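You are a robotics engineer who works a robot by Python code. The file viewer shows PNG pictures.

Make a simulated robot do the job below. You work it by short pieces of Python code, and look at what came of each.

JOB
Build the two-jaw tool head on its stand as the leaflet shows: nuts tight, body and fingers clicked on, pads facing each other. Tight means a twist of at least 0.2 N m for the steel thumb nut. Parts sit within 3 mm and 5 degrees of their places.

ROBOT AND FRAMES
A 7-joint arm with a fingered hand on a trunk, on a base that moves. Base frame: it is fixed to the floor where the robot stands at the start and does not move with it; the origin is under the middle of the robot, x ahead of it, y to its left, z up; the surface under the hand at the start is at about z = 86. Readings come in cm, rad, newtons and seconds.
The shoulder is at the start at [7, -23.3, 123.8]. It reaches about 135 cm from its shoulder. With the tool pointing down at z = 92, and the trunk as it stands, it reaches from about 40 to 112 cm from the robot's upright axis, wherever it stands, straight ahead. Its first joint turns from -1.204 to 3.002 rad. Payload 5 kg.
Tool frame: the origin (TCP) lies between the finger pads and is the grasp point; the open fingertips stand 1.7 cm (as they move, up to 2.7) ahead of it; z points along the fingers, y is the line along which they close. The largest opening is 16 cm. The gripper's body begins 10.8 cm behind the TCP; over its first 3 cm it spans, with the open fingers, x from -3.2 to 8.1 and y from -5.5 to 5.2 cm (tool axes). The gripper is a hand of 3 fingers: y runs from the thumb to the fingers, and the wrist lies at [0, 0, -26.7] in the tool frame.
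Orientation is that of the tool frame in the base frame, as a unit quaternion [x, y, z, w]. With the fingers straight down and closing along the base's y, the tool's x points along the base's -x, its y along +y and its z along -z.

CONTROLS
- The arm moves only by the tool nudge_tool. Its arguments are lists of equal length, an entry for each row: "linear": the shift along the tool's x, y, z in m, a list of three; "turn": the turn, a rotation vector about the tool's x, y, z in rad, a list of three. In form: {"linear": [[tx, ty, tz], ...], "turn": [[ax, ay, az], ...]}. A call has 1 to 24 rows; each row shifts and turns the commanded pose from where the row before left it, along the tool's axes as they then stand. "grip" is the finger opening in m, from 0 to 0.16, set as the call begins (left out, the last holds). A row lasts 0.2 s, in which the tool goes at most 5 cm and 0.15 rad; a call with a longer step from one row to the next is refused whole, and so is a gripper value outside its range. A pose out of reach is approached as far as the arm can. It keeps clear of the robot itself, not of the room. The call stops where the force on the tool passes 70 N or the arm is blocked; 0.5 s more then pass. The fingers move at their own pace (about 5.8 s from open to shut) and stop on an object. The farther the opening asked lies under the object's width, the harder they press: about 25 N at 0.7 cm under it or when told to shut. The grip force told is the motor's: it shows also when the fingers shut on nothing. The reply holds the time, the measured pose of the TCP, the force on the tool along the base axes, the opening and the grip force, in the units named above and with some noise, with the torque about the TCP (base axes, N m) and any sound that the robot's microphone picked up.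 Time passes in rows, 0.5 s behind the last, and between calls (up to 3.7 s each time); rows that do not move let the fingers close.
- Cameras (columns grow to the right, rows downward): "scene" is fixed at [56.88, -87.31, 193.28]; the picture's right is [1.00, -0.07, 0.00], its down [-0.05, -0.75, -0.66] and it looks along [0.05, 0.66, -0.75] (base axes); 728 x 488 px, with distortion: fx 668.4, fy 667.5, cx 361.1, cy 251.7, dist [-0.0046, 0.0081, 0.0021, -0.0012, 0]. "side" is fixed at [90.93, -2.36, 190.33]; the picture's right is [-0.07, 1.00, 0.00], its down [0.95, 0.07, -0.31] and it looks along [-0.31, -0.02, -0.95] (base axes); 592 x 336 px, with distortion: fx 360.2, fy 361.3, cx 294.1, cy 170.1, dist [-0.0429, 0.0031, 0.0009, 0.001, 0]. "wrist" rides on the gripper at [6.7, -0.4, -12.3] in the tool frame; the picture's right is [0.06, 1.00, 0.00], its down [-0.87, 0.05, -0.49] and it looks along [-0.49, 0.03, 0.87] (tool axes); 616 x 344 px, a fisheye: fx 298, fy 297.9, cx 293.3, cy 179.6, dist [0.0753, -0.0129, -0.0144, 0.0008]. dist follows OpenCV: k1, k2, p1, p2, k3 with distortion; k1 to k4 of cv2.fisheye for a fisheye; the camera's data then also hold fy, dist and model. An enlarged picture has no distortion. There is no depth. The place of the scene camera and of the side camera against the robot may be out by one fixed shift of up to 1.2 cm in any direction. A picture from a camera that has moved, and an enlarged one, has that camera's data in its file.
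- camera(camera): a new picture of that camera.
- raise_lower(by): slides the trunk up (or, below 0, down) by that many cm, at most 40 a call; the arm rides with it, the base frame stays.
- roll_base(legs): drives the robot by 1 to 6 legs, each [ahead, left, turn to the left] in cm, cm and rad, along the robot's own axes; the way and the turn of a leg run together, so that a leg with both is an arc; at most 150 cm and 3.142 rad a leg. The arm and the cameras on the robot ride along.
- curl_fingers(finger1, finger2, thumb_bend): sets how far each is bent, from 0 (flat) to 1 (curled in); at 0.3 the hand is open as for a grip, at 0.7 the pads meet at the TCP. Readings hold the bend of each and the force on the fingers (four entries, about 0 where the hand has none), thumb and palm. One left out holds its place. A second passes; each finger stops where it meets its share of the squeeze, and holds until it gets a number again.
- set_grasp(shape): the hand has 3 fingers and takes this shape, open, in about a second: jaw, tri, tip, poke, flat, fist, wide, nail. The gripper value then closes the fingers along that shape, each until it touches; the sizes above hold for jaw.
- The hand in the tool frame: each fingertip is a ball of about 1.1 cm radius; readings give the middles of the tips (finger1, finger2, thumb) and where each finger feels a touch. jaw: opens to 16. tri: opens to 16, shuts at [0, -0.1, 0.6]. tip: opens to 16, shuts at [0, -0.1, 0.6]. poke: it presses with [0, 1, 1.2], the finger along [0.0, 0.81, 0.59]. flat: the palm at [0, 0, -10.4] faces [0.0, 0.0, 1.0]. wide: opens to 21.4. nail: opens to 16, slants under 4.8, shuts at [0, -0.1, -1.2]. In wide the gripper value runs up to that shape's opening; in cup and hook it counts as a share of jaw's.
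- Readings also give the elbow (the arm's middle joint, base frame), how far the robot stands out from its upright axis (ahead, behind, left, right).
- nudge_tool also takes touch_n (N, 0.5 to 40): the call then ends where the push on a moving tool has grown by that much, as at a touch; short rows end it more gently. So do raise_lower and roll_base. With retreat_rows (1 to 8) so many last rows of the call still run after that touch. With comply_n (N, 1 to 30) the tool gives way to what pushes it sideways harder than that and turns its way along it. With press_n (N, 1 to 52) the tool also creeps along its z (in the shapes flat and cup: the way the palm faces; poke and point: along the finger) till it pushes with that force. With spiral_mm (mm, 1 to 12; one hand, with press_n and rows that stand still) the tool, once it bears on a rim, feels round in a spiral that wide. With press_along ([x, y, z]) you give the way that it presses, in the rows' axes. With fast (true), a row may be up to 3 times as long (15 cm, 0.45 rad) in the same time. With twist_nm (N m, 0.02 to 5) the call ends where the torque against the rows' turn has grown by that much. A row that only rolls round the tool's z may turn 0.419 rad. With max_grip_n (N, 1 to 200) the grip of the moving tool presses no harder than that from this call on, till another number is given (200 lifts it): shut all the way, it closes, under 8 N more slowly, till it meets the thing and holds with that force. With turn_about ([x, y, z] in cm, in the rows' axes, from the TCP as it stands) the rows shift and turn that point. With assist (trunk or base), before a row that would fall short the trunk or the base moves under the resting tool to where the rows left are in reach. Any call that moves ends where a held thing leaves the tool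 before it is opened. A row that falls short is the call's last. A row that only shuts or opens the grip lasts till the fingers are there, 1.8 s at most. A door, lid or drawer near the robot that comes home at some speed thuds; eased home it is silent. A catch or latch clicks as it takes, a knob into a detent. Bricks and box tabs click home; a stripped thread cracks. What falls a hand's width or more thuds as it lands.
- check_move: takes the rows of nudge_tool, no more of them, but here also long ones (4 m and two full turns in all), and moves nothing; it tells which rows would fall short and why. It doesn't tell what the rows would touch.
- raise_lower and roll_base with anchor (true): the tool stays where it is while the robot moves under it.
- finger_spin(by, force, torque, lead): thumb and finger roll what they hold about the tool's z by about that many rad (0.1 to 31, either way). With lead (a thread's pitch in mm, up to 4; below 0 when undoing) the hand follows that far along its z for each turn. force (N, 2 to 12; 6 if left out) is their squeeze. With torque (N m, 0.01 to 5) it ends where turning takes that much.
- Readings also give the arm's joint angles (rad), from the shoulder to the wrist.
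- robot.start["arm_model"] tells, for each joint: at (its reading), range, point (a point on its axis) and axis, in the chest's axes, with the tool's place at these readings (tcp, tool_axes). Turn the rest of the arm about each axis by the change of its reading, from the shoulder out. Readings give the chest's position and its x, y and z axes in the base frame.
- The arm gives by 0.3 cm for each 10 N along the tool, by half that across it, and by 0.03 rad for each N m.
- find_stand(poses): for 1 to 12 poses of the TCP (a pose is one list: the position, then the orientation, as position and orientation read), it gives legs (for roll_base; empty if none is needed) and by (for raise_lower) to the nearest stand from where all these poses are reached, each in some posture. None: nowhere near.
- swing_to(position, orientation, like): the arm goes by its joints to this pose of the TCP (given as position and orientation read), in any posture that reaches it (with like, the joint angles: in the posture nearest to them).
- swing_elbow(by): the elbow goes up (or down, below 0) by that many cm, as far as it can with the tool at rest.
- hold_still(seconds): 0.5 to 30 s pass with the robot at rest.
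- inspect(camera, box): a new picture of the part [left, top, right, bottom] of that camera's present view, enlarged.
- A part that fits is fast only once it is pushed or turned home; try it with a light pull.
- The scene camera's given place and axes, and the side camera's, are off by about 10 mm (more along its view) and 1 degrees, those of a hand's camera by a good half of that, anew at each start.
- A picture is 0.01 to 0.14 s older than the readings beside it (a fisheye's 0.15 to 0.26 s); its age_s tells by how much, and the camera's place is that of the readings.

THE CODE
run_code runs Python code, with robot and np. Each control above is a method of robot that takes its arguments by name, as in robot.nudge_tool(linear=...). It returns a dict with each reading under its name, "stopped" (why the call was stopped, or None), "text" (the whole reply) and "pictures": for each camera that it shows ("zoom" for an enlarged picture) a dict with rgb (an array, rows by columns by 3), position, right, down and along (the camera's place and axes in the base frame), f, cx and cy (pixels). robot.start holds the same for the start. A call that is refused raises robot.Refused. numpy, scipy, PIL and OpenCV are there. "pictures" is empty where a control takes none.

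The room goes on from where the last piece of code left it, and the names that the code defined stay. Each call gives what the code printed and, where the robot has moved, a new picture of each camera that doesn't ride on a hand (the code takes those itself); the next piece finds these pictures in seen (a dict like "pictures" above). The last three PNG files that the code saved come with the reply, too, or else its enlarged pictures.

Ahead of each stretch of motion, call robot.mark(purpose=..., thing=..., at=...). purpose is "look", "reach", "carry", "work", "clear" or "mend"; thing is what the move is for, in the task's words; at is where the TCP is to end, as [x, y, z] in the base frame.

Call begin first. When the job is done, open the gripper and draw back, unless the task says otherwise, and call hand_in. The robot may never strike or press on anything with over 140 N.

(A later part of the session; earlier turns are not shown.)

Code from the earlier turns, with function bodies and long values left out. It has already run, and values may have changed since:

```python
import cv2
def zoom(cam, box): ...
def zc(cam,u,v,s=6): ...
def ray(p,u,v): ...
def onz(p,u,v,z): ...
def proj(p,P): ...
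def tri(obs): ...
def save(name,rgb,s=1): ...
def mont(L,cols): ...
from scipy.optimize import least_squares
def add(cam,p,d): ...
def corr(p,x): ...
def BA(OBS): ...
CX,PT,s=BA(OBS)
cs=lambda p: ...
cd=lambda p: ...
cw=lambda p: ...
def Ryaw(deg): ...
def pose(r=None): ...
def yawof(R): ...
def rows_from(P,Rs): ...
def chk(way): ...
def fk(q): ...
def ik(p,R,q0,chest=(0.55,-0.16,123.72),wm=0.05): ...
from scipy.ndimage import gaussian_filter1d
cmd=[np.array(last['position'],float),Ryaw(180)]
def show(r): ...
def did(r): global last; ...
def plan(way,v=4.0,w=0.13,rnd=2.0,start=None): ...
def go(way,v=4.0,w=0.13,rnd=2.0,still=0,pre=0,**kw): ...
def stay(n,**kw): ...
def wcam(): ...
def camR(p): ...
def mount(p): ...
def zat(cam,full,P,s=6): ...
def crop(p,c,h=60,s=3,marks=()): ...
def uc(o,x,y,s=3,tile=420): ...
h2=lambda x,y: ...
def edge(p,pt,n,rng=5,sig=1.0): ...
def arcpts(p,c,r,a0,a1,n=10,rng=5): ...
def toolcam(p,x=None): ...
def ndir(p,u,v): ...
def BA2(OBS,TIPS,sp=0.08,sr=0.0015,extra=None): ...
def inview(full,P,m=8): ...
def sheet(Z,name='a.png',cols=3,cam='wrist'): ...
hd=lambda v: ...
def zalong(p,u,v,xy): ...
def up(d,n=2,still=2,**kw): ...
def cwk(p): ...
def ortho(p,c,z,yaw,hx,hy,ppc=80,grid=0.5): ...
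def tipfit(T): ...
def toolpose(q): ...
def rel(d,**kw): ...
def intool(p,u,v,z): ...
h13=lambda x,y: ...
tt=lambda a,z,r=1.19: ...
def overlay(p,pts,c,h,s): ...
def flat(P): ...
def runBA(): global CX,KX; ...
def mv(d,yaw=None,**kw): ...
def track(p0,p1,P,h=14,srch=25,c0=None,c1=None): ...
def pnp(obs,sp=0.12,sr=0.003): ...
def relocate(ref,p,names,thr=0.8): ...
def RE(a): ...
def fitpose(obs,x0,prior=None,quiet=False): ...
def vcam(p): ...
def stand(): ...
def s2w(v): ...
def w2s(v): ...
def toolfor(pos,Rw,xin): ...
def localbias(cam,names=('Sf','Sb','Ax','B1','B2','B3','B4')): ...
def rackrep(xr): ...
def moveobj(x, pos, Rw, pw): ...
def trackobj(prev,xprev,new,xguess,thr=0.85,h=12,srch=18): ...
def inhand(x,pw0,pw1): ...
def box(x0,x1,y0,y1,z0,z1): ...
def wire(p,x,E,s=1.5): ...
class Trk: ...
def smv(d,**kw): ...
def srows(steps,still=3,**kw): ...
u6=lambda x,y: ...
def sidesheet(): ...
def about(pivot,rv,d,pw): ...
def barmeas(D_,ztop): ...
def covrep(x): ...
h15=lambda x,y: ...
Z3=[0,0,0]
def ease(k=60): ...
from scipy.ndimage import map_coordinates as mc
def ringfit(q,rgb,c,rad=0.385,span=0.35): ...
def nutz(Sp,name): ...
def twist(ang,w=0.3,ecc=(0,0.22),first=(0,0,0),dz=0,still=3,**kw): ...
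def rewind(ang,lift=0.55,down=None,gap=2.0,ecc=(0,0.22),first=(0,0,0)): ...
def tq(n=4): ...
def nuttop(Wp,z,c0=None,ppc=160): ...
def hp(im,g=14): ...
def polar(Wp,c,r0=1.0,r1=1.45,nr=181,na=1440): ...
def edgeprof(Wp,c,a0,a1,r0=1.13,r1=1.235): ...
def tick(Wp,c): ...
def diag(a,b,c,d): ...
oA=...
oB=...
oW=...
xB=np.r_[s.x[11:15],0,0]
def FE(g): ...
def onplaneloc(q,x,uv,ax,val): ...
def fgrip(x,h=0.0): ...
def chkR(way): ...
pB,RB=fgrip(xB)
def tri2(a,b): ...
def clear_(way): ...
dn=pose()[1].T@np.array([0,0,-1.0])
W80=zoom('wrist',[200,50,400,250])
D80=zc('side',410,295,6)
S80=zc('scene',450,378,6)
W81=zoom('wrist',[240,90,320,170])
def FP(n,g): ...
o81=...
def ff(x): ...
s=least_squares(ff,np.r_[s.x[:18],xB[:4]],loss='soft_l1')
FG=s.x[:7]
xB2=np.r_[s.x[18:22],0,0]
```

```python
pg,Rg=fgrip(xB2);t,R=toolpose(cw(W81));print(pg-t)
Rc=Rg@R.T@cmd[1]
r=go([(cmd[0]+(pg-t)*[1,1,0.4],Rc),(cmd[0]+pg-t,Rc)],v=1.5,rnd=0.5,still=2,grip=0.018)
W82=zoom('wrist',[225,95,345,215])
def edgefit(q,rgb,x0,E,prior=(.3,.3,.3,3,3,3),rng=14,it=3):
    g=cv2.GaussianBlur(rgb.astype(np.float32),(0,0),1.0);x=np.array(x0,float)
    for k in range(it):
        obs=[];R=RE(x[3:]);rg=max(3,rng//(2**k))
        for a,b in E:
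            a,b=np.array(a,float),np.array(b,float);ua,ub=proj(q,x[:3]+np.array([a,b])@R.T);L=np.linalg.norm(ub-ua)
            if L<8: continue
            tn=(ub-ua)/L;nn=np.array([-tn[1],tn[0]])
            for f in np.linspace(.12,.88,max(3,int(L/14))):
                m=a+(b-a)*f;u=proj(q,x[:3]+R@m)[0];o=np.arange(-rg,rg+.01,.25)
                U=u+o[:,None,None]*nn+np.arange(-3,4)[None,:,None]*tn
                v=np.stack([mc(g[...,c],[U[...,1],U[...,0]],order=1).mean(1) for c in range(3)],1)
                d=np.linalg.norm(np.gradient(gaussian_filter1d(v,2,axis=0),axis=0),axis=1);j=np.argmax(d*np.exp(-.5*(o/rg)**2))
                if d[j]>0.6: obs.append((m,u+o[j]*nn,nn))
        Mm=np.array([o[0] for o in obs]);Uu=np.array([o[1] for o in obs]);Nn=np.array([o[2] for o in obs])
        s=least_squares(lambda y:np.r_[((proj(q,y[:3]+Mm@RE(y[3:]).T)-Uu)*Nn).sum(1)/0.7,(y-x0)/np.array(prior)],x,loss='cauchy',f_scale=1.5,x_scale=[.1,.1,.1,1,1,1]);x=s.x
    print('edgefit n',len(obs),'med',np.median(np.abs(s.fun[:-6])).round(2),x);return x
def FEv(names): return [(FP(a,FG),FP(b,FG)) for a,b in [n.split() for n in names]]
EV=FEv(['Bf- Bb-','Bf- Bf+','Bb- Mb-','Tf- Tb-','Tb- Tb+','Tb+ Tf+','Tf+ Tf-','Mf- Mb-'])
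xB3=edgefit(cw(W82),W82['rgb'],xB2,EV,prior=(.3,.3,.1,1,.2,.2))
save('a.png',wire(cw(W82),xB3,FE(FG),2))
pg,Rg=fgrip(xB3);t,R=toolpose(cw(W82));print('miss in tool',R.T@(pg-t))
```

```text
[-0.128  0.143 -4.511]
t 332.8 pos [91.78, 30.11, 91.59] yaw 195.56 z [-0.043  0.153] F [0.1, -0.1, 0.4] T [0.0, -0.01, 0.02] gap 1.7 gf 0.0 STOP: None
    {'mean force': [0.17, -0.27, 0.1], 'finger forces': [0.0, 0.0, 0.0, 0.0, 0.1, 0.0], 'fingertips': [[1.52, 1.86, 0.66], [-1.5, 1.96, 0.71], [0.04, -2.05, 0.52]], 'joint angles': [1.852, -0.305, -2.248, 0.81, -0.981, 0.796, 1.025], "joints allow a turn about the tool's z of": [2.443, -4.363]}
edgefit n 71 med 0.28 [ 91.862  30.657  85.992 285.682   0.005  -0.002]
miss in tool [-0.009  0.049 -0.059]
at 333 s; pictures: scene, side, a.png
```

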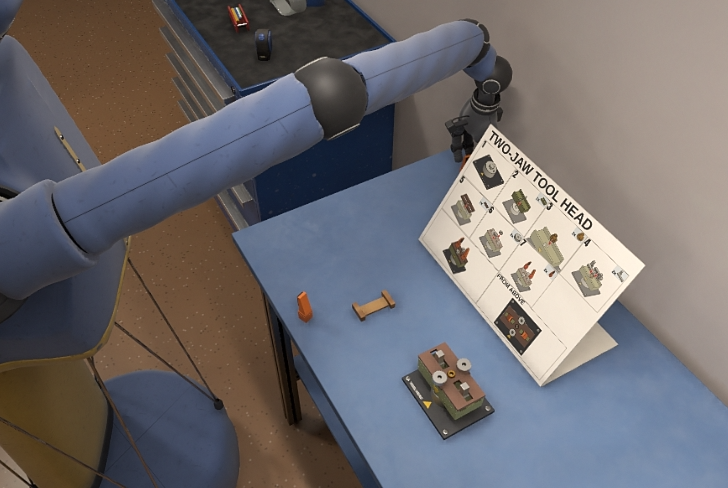

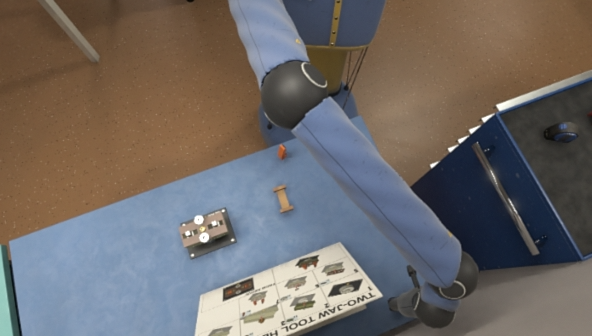

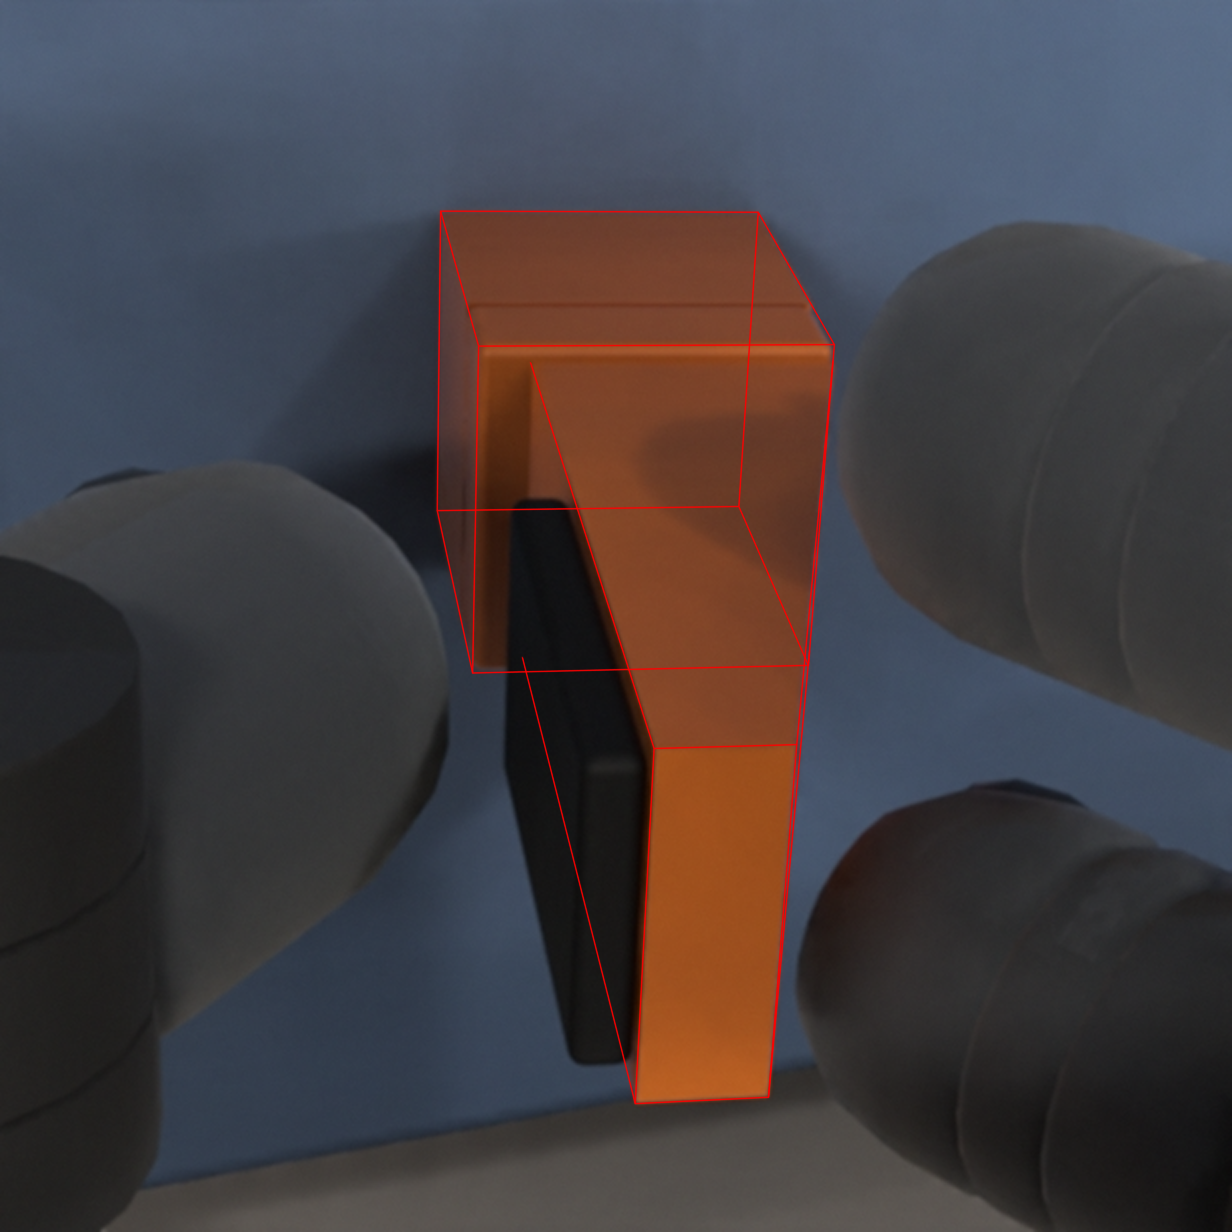

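```python
r=stay(4,grip=0.0,max_grip_n=12)
W83=zoom('wrist',[225,95,345,215])
xB4=edgefit(cw(W83),W83['rgb'],xB3,EV,rng=20,it=4)
save('a.png',wire(cw(W83),xB4,FE(FG),2))
```

```text
t 334.4 pos [91.79, 30.11, 91.59] yaw 195.56 z [-0.043  0.153] F [0.1, -0.2, -0.6] T [-0.01, 0.01, 0.0] gap 0.69 gf 12.5 STOP: None
    {'mean force': [-0.02, -0.14, 0.17], 'finger forces': [4.7, 6.0, 0.0, 0.1, 10.7, 0.1], 'fingertips': [[1.47, 1.36, 0.71], [-1.52, 1.44, 0.63], [-0.03, -1.53, 0.52]], 'touch': [[0.93, 0.79, 0.66], [-0.88, 0.81, 0.7], [-0.04, -0.59, 0.58]], 'joint angles': [1.852, -0.305, -2.248, 0.81, -0.981, 0.796, 1.025], "joints allow a turn about the tool's z of": [2.443, -4.363]}
edgefit n 66 med 0.04 [ 91.882  30.557  86.077 284.025  -0.801   0.056]
at 334 s; pictures: scene, side, a.png
```

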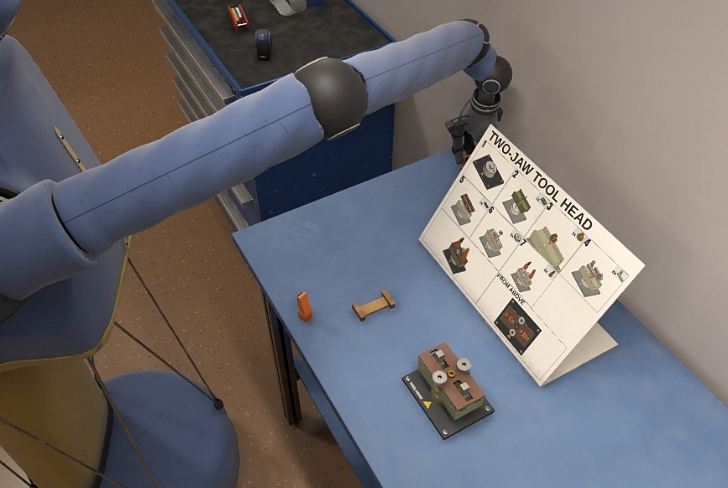

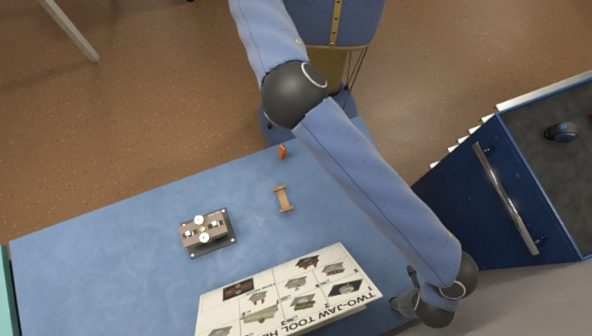

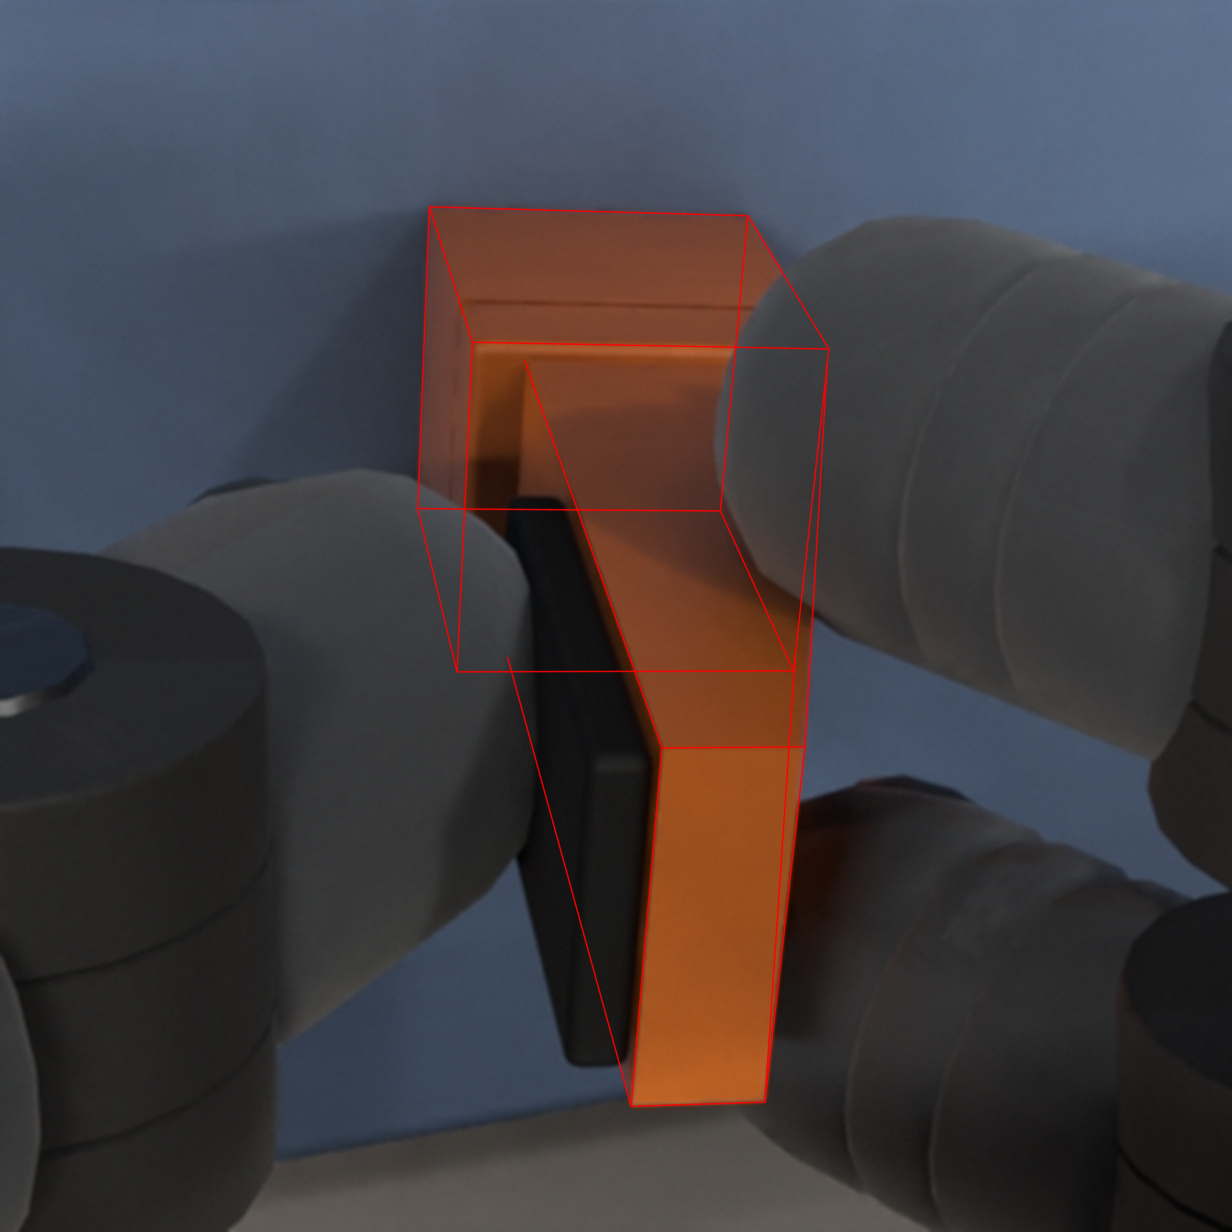

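```python
robot.mark(purpose='carry',thing='far orange finger',at=s2w([-3.19,0,9.1]).round(2).tolist())
r=mv([0,0,2.5],v=1.2,still=2,grip=0.0,max_grip_n=20)
W84=zoom('wrist',[225,95,345,215])
EV=FEv(['Bf- Bb-','Bf- Bf+','Tf- Tb-','Tb- Tb+','Tb+ Tf+','Tf+ Tf-','Mf- Mb-'])+[(FP('Bb-',FG),FP('Bb-',FG)+[0,0,1.0])]
xB5=edgefit(cw(W84),W84['rgb'],inhand(xB4,cw(W83),cw(W84)),EV,rng=20,it=4)
save('a.png',wire(cw(W84),xB5,FE(FG),2))
```

```text
t 335.7 pos [91.85, 30.1, 94.1] yaw 195.56 z [-0.043  0.153] F [0.3, 0.2, -0.3] T [0.01, -0.02, -0.04] gap 0.65 gf 20.0 STOP: None
    {'mean force': [-0.22, 0.18, -0.17], 'finger forces': [8.4, 11.0, 0.0, 0.1, 18.6, 0.0], 'fingertips': [[1.49, 1.36, 0.61], [-1.52, 1.44, 0.63], [0.01, -1.44, 0.43]], 'touch': [[0.81, 0.87, 0.63], [-0.91, 0.82, 0.69], [0.0, -0.52, 0.59]], 'joint angles': [1.88, -0.304, -2.241, 0.812, -1.0, 0.817, 1.018], "joints allow a turn about the tool's z of": [2.443, -4.363]}
edgefit n 66 med 0.07 [ 91.899  30.408  88.671 -76.617  -1.036  -0.28 ]
at 336 s; pictures: scene, side, a.png
```

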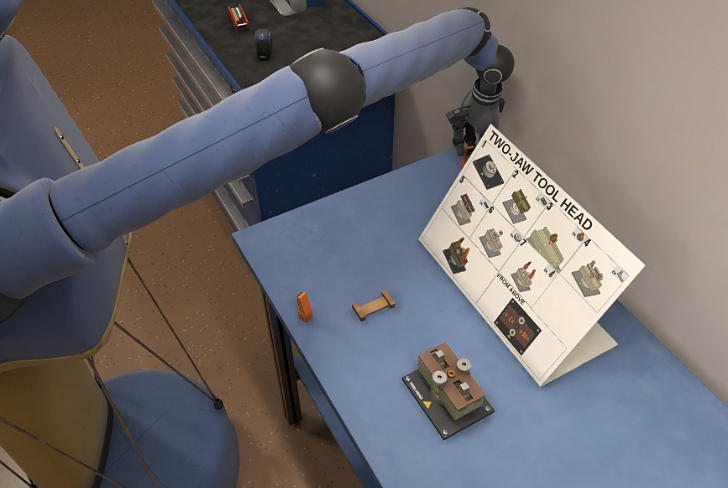

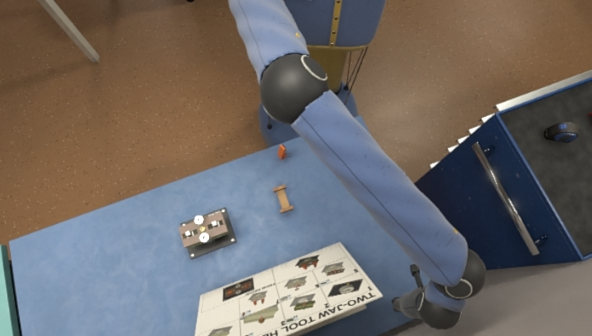

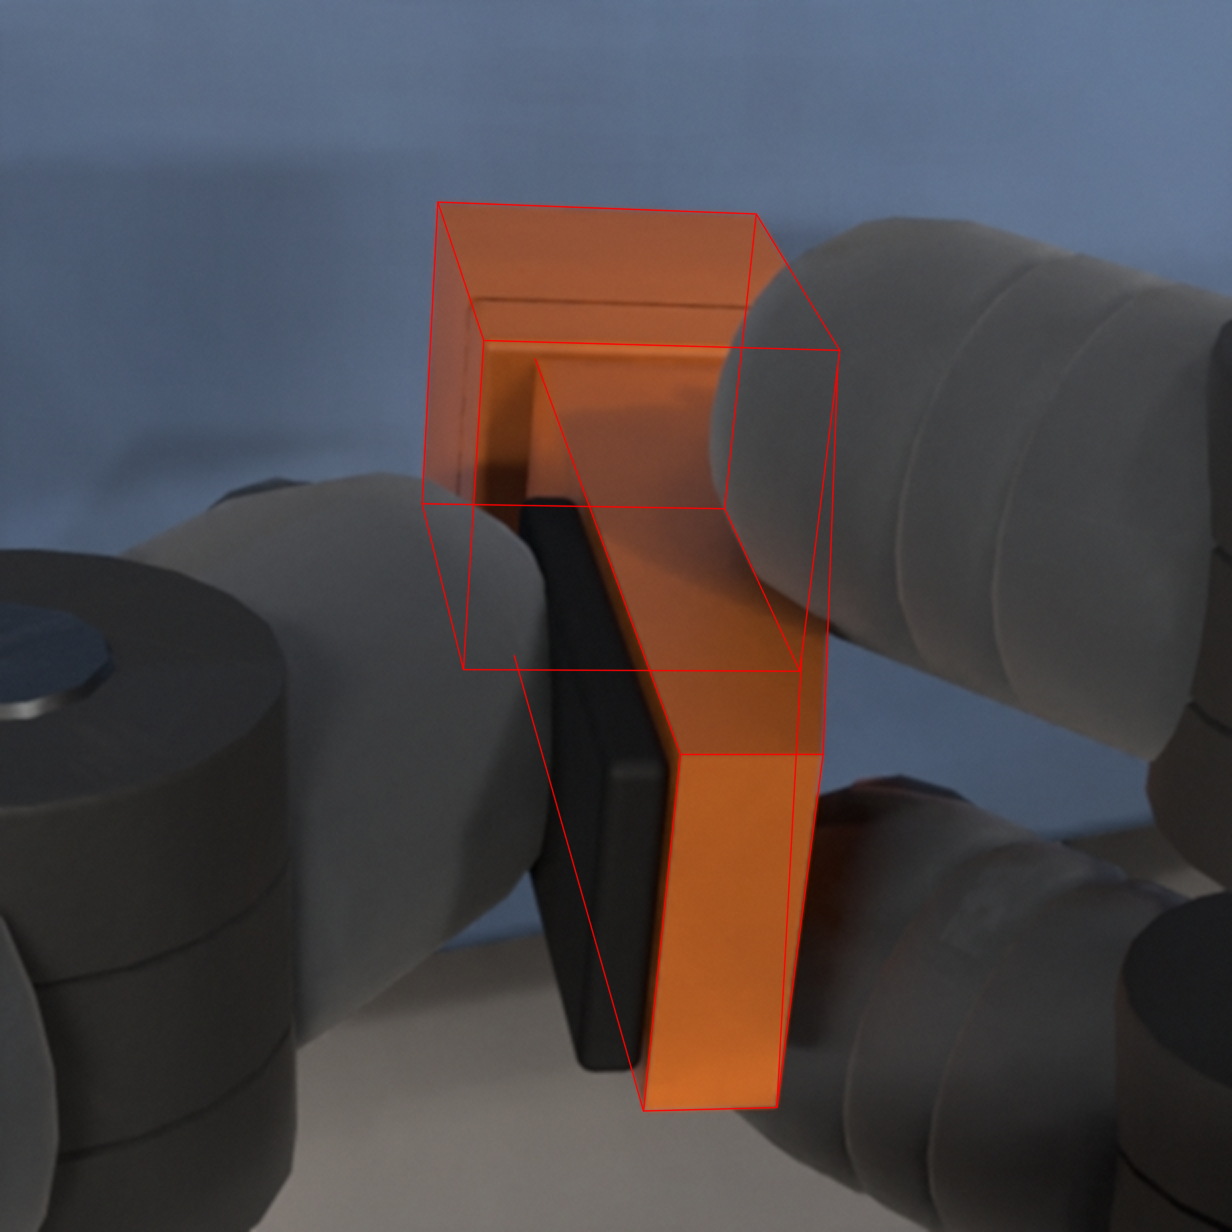

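```python
pt,Rt=moveobj(xB5,PT['PL2']+[0,0,1.5],RE([295.1,0,0]),cw(W84));print(pt,yawof(Rt),Rt[:,2])
way=[(cmd[0]+[-2,1,4],None),([80,29.5,101],None),([69,7,104],Rt),(pt+[-1.5,5,1.7],Rt),(pt,Rt)]
cl=clear_(way);print(cl[:,3:6].min(0))
assert cl[:,3:6].min()>4
r=go(way,v=3.8,rnd=3.0,still=3)
W85=zoom('wrist',[190,40,390,240]);W86=zoom('wrist',[225,95,345,215])
xB6=edgefit(cw(W86),W86['rgb'],inhand(xB5,cw(W84),cw(W86)),EV,rng=10)
save('a.png',W85['rgb'],2)
S85=zc('scene',445,355,6);D85=zc('side',205,225,6);save('b.png',wire(cs(S85),xB6,FE(FG),1.5));save('c.png',D85['rgb'],1.5)
```

```text
[ 76.276 -24.427 102.033] 207.50042577556502 [-0.076  0.156 -0.985]
[5.666 5.481 6.525]
t 341.3 pos [76.23, -24.52, 101.99] yaw 207.49 z [-0.075  0.154] F [-0.1, 0.7, 0.0] T [-0.02, 0.0, 0.01] gap 0.66 gf 19.7 STOP: None
    {'mean force': [0.14, -0.07, -0.44], 'finger forces': [9.6, 11.6, 0.1, 0.0, 19.1, 0.0], 'fingertips': [[1.49, 1.36, 0.61], [-1.54, 1.28, 0.66], [0.01, -1.44, 0.43]], 'touch': [[0.83, 0.88, 0.65], [-0.99, 0.79, 0.75], [0.04, -0.52, 0.59]], 'joint angles': [2.175, 0.696, -2.182, 1.785, -1.176, 0.538, 0.574], "joints allow a turn about the tool's z of": [2.443, -3.665]}
edgefit n 66 med 0.05 [ 75.965 -24.186  96.649 -65.093  -0.372  -0.305]
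at 341 s; pictures: scene, side, a.png, b.png, c.png
```

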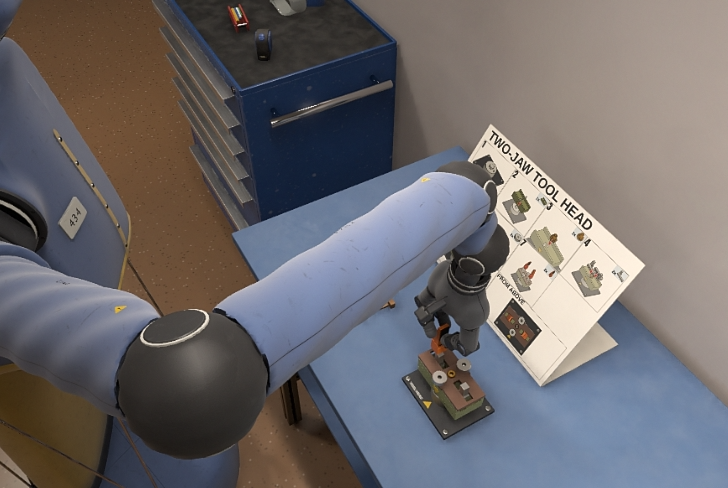

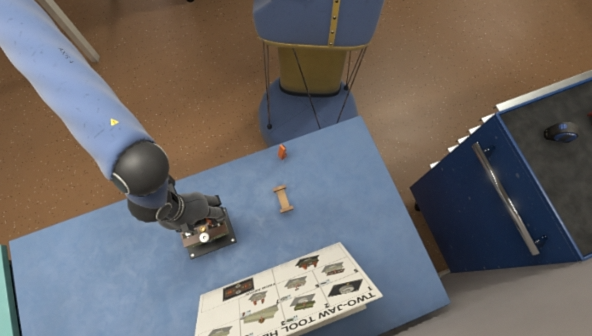

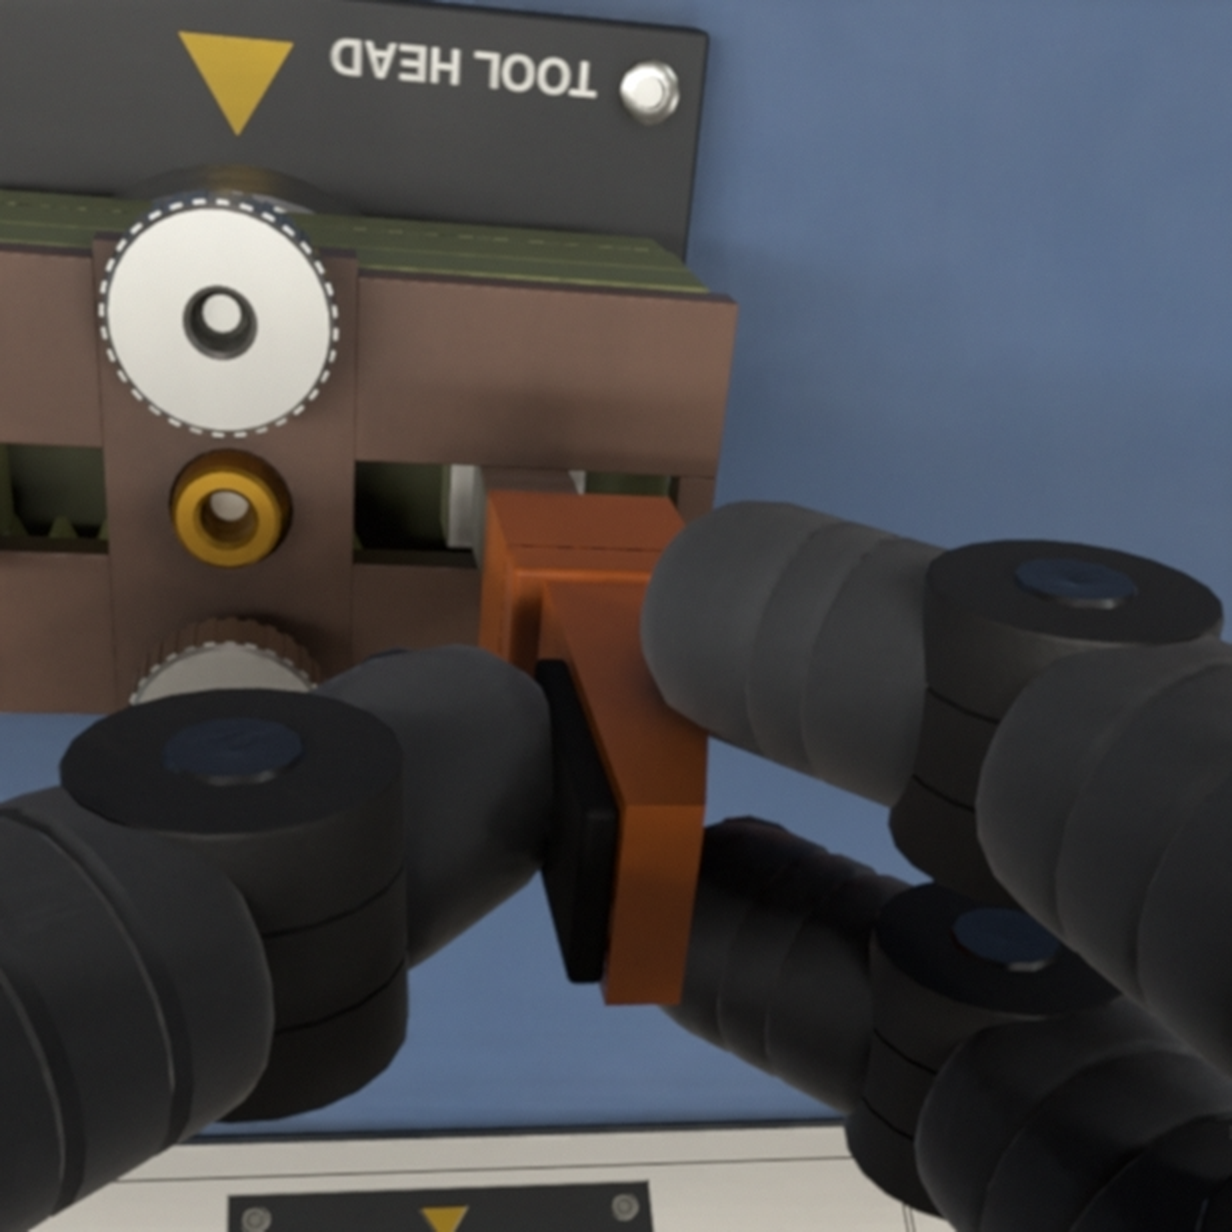

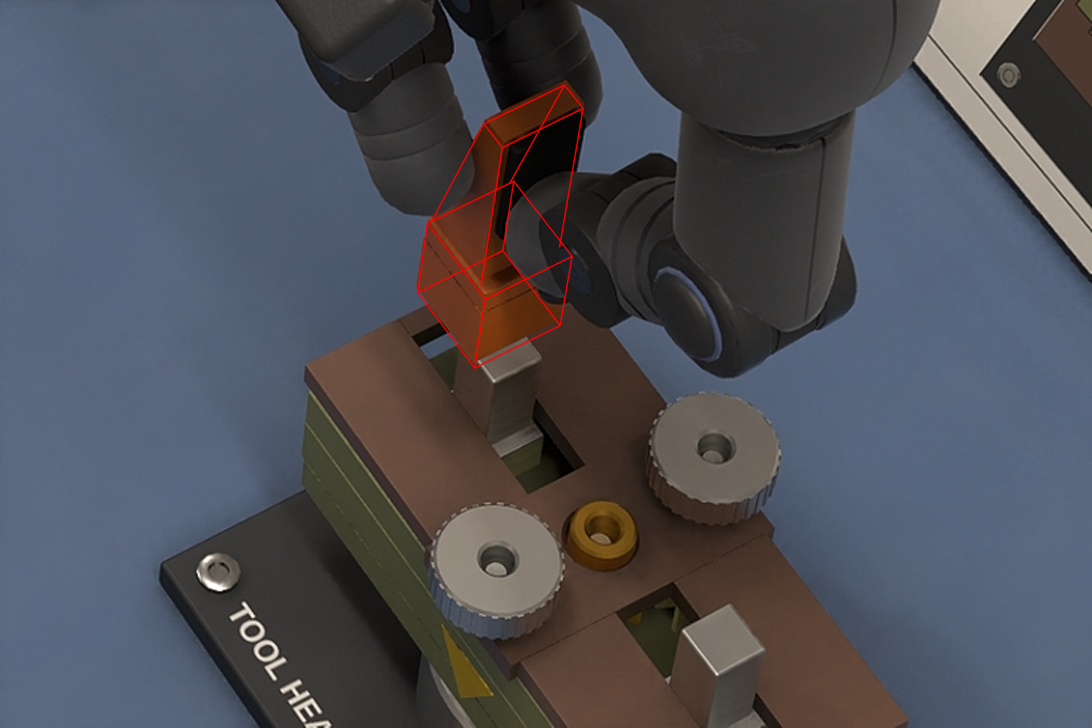

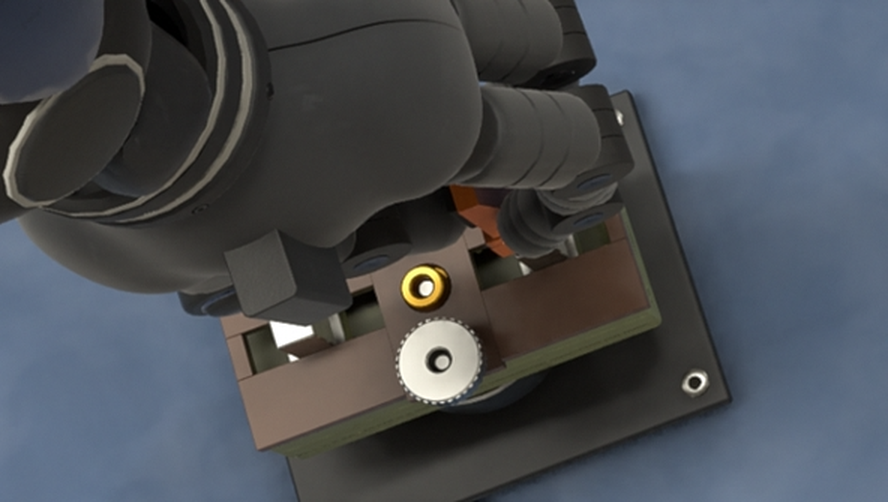

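```python
pnp([(W85,PT['Sf'],np.array(h2(221.5,313))),(W85,PT['sFL'],np.array(h2(650,92))),(W85,PT['Ax'],np.array(h2(228,502))),(W85,s2w([0,-2.545,2.96]),np.array(h2(220,321.5)))])
xB6=edgefit(cwk(W86),W86['rgb'],inhand(xB6,cw(W86),cwk(W86)),EV,rng=6)
def sp(x): return np.r_[w2s(x[:3]),(x[3]-295.1+180)%360-180,x[4:]]
print('wrist',sp(xB6))
ES=FEv(['Bf- Bb-','Bf- Bf+','Bb- Mb-','Tf- Tb-','Tb- Tb+','Tb+ Tf+','Bf- Mf-'])
xs=edgefit(cs(S85),S85['rgb'],xB6,ES,prior=(.2,.2,.01,.3,.3,.3),rng=5);print('scene',sp(xs))
print('post',w2s(PT['PL2']))
PE=box(-.575,.575,-.575,.575,-2.45,0);xp=np.r_[PT['PL2'],295.1,0,0]
im=wire(cwk(W86),xp,PE,2)
q=dict(cs(S85));a=wire(q,xB6,FE(FG)+[(RE(xB6[3:]).T@(xp[:3]+RE(xp[3:])@np.array(e[0])-xB6[:3]),RE(xB6[3:]).T@(xp[:3]+RE(xp[3:])@np.array(e[1])-xB6[:3])) for e in PE],4)
save('a.png',im[:616,200:1000]);save('b.png',a[180:1300,1000:1700])
```

```text
pnp [-0.032 -0.025 -0.015  0.    -0.    -0.001] [0.7 0.1 0.5 0.6]
edgefit n 66 med 0.03 [ 75.952 -24.233  96.644 -65.061  -0.388  -0.308]
wrist [-3.855 -0.394  4.999 -0.161 -0.388 -0.308]
edgefit n 24 med 0.1 [ 75.949 -24.072  96.644 -65.126  -0.154  -0.776]
scene [-4.001 -0.329  4.999 -0.226 -0.154 -0.776]
post [-3.686 -0.04   3.578]
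at 341 s; pictures: a.png, b.png
```

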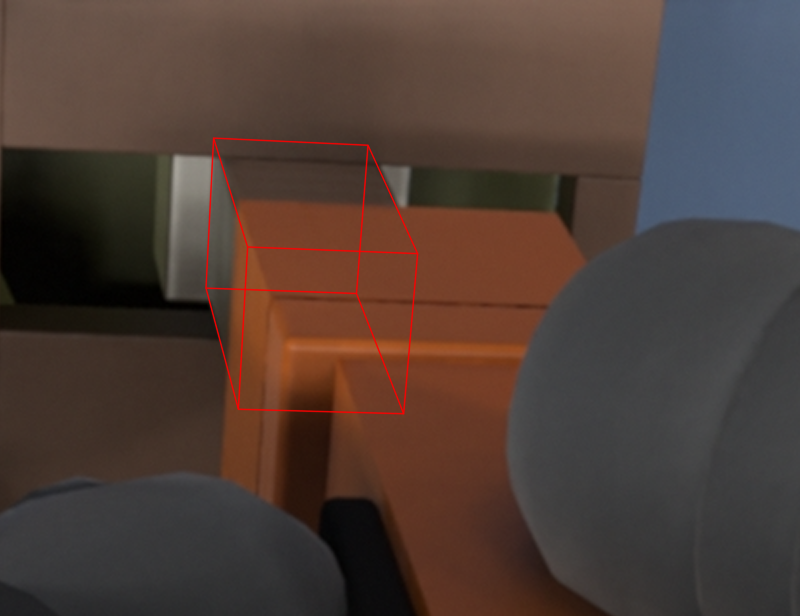

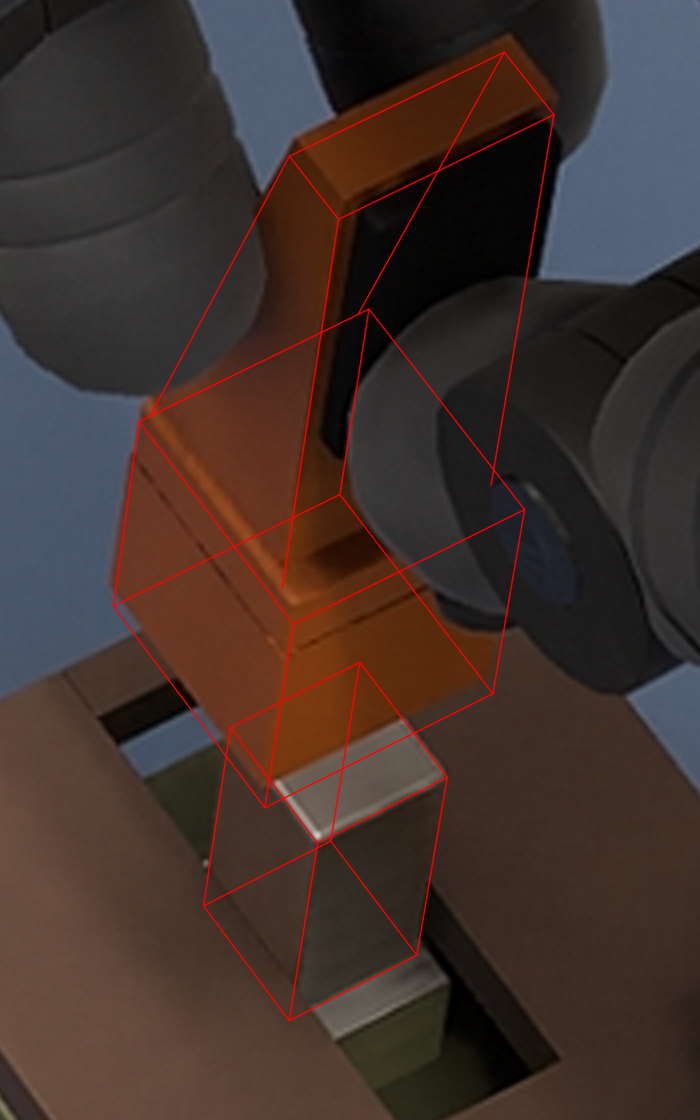

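```python
xe=np.r_[s2w([-3.85,-0.44,5.15]),xB6[3],-0.3,-0.4]
pt,Rt=moveobj(xe,PT['PL2']+[0,0,0.4],RE([295.1,0,0]),cwk(W86))
r=go([(pt,Rt)],v=0.5,still=3)
def look2(Wa0,Wb0,x0,names,su=(445,355)):
    Wa=zoom('wrist',[190,40,390,240]);Wb=zoom('wrist',[225,95,345,215]);Sx=zc('scene',*su,6)
    relocate(Wa0,Wa,names)
    x=edgefit(cwk(Wb),Wb['rgb'],inhand(x0,cwk(Wb0),cwk(Wb)),EV,rng=12);print('wrist',sp(x))
    return Wa,Wb,Sx,x
W87,W88,S87,xB7=look2(W85,W86,xB6,['Sf','sFL','Ax'])
xs=edgefit(cs(S87),S87['rgb'],xB7+[0,0,.15,0,0,0],ES,prior=(.2,.2,.01,.3,.3,.3),rng=5);print('scene',sp(xs))
save('a.png',wire(cwk(W88),xp,PE,2)[:616,200:1000]);save('b.png',wire(cs(S87),xs,FE(FG),4)[180:1300,1000:1700])
```

```text
t 343.0 pos [76.51, -24.42, 101.01] yaw 207.44 z [-0.065  0.167] F [-0.6, 0.4, -1.2] T [-0.01, -0.01, 0.03] gap 0.66 gf 20.1 STOP: None
    {'mean force': [0.0, 0.1, -0.19], 'finger forces': [9.6, 11.6, 0.0, 0.0, 18.9, 0.1], 'fingertips': [[1.49, 1.36, 0.61], [-1.54, 1.28, 0.66], [0.01, -1.44, 0.43]], 'touch': [[0.78, 0.8, 0.56], [-1.01, 0.77, 0.69], [0.0, -0.56, 0.55]], 'joint angles': [2.157, 0.702, -2.18, 1.782, -1.161, 0.52, 0.572], "joints allow a turn about the tool's z of": [2.443, -3.665]}
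Sf 0.99; sFL 0.99; Ax 0.99; pnp [ 0.042  0.106  0.09  -0.     0.    -0.002] [0.4 0.4 0.3]
tool [ 76.631 -24.522 100.87 ] yaw 207.47 [-0.065  0.164 -0.984] read [76.51, -24.42, 101.01] cmd [ 76.688 -24.444 100.859]
edgefit n 65 med 0.23 [ 76.365 -24.009  95.609 -65.151   0.275  -0.079]
wrist [-3.882  0.075  3.964 -0.251  0.275 -0.079]
edgefit n 24 med 0.1 [ 76.339 -24.148  95.758 -65.159   0.291  -0.162]
scene [-3.767 -0.007  4.114 -0.259  0.291 -0.162]
at 343 s; pictures: scene, side, a.png, b.png
```

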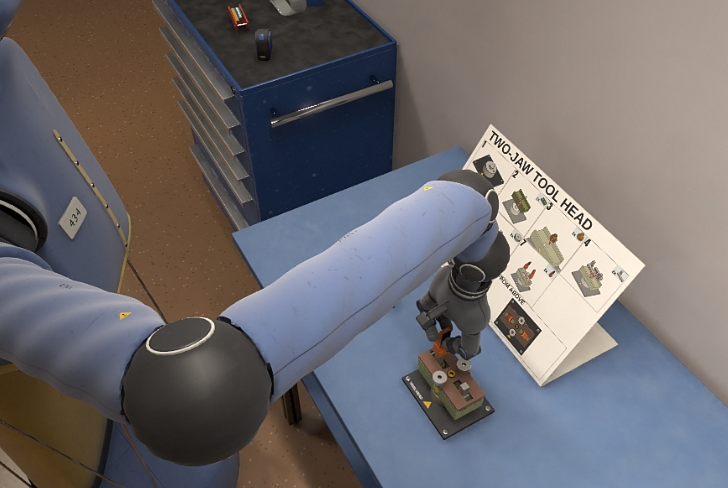

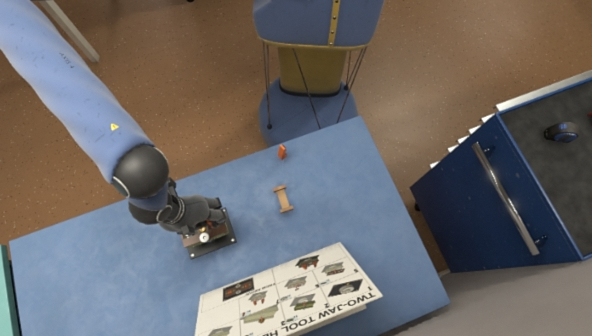

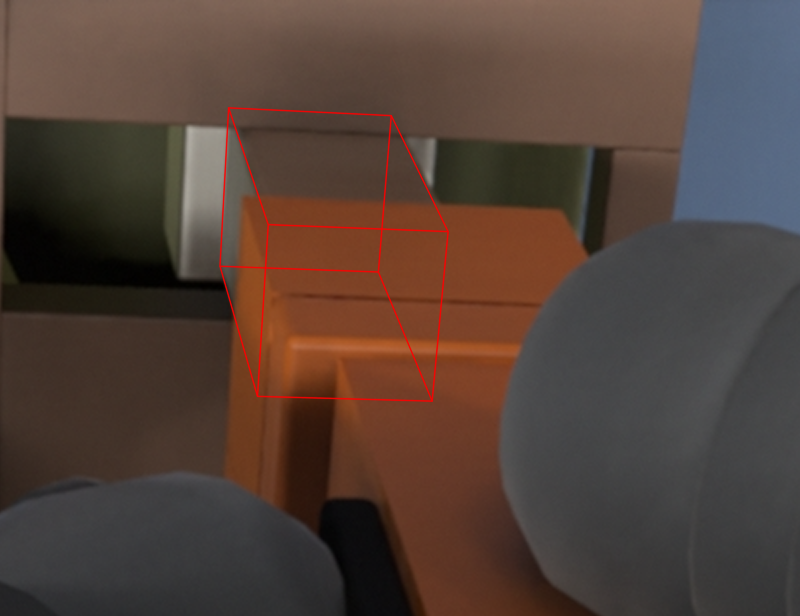

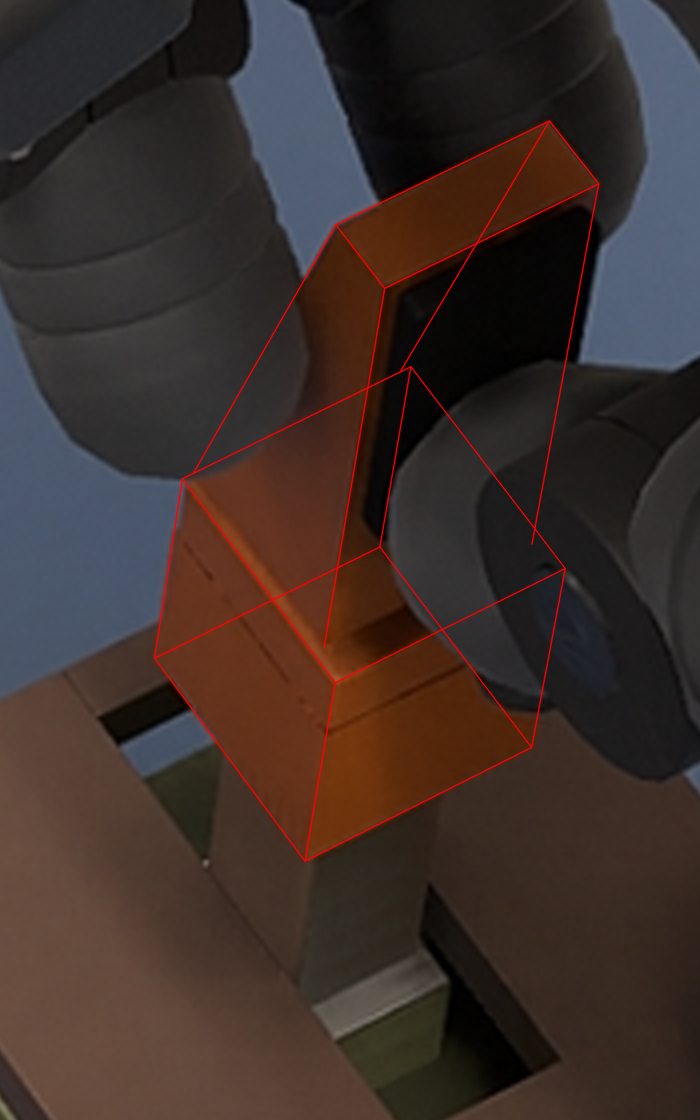

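```python
r=srows([[0.09,-0.05,-0.08],[0.07,-0.04,-0.1]],still=3)
W89,W90,S89,xB8=look2(W87,W88,xB7,['Sf','sFL','Ax'])
xs=edgefit(cs(S89),S89['rgb'],xB8,ES,prior=(.2,.2,.01,.3,.3,.3),rng=5);print('scene',sp(xs))
save('a.png',wire(cwk(W90),xp,PE,2)[:616,200:1000]);save('b.png',wire(cs(S89),xs,FE(FG),4)[180:1300,1000:1700])
```

```text
t 344.1 pos [76.64, -24.57, 100.75] yaw 207.44 z [-0.065  0.167] F [0.1, 0.3, 0.1] T [0.0, -0.01, 0.02] gap 0.66 gf 19.9 STOP: None
    {'mean force': [0.19, 0.06, -0.27], 'finger forces': [9.4, 11.8, 0.1, 0.1, 19.1, 0.1], 'fingertips': [[1.49, 1.36, 0.61], [-1.54, 1.28, 0.66], [0.01, -1.44, 0.43]], 'touch': [[0.8, 0.86, 0.56], [-1.0, 0.78, 0.7], [-0.11, -0.45, 0.5]], 'joint angles': [2.154, 0.703, -2.182, 1.782, -1.159, 0.518, 0.571], "joints allow a turn about the tool's z of": [2.443, -3.665]}
Sf 0.99; sFL 0.99; Ax 0.98; pnp [ 0.005 -0.133  0.105 -0.    -0.001  0.   ] [0.3 0.6 0.4]
tool [ 76.656 -24.758 100.673] yaw 207.41 [-0.067  0.164 -0.984] read [76.64, -24.57, 100.75] cmd [ 76.674 -24.627 100.679]
edgefit n 65 med 0.3 [ 76.385 -24.246  95.41  -65.266   0.296  -0.139]
wrist [-3.659 -0.007  3.766 -0.366  0.296 -0.139]
edgefit n 24 med 0.04 [ 76.381 -24.28   95.41  -65.296   0.21   -0.209]
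scene [-3.63  -0.025  3.765 -0.396  0.21  -0.209]
at 344 s; pictures: scene, side, a.png, b.png
```

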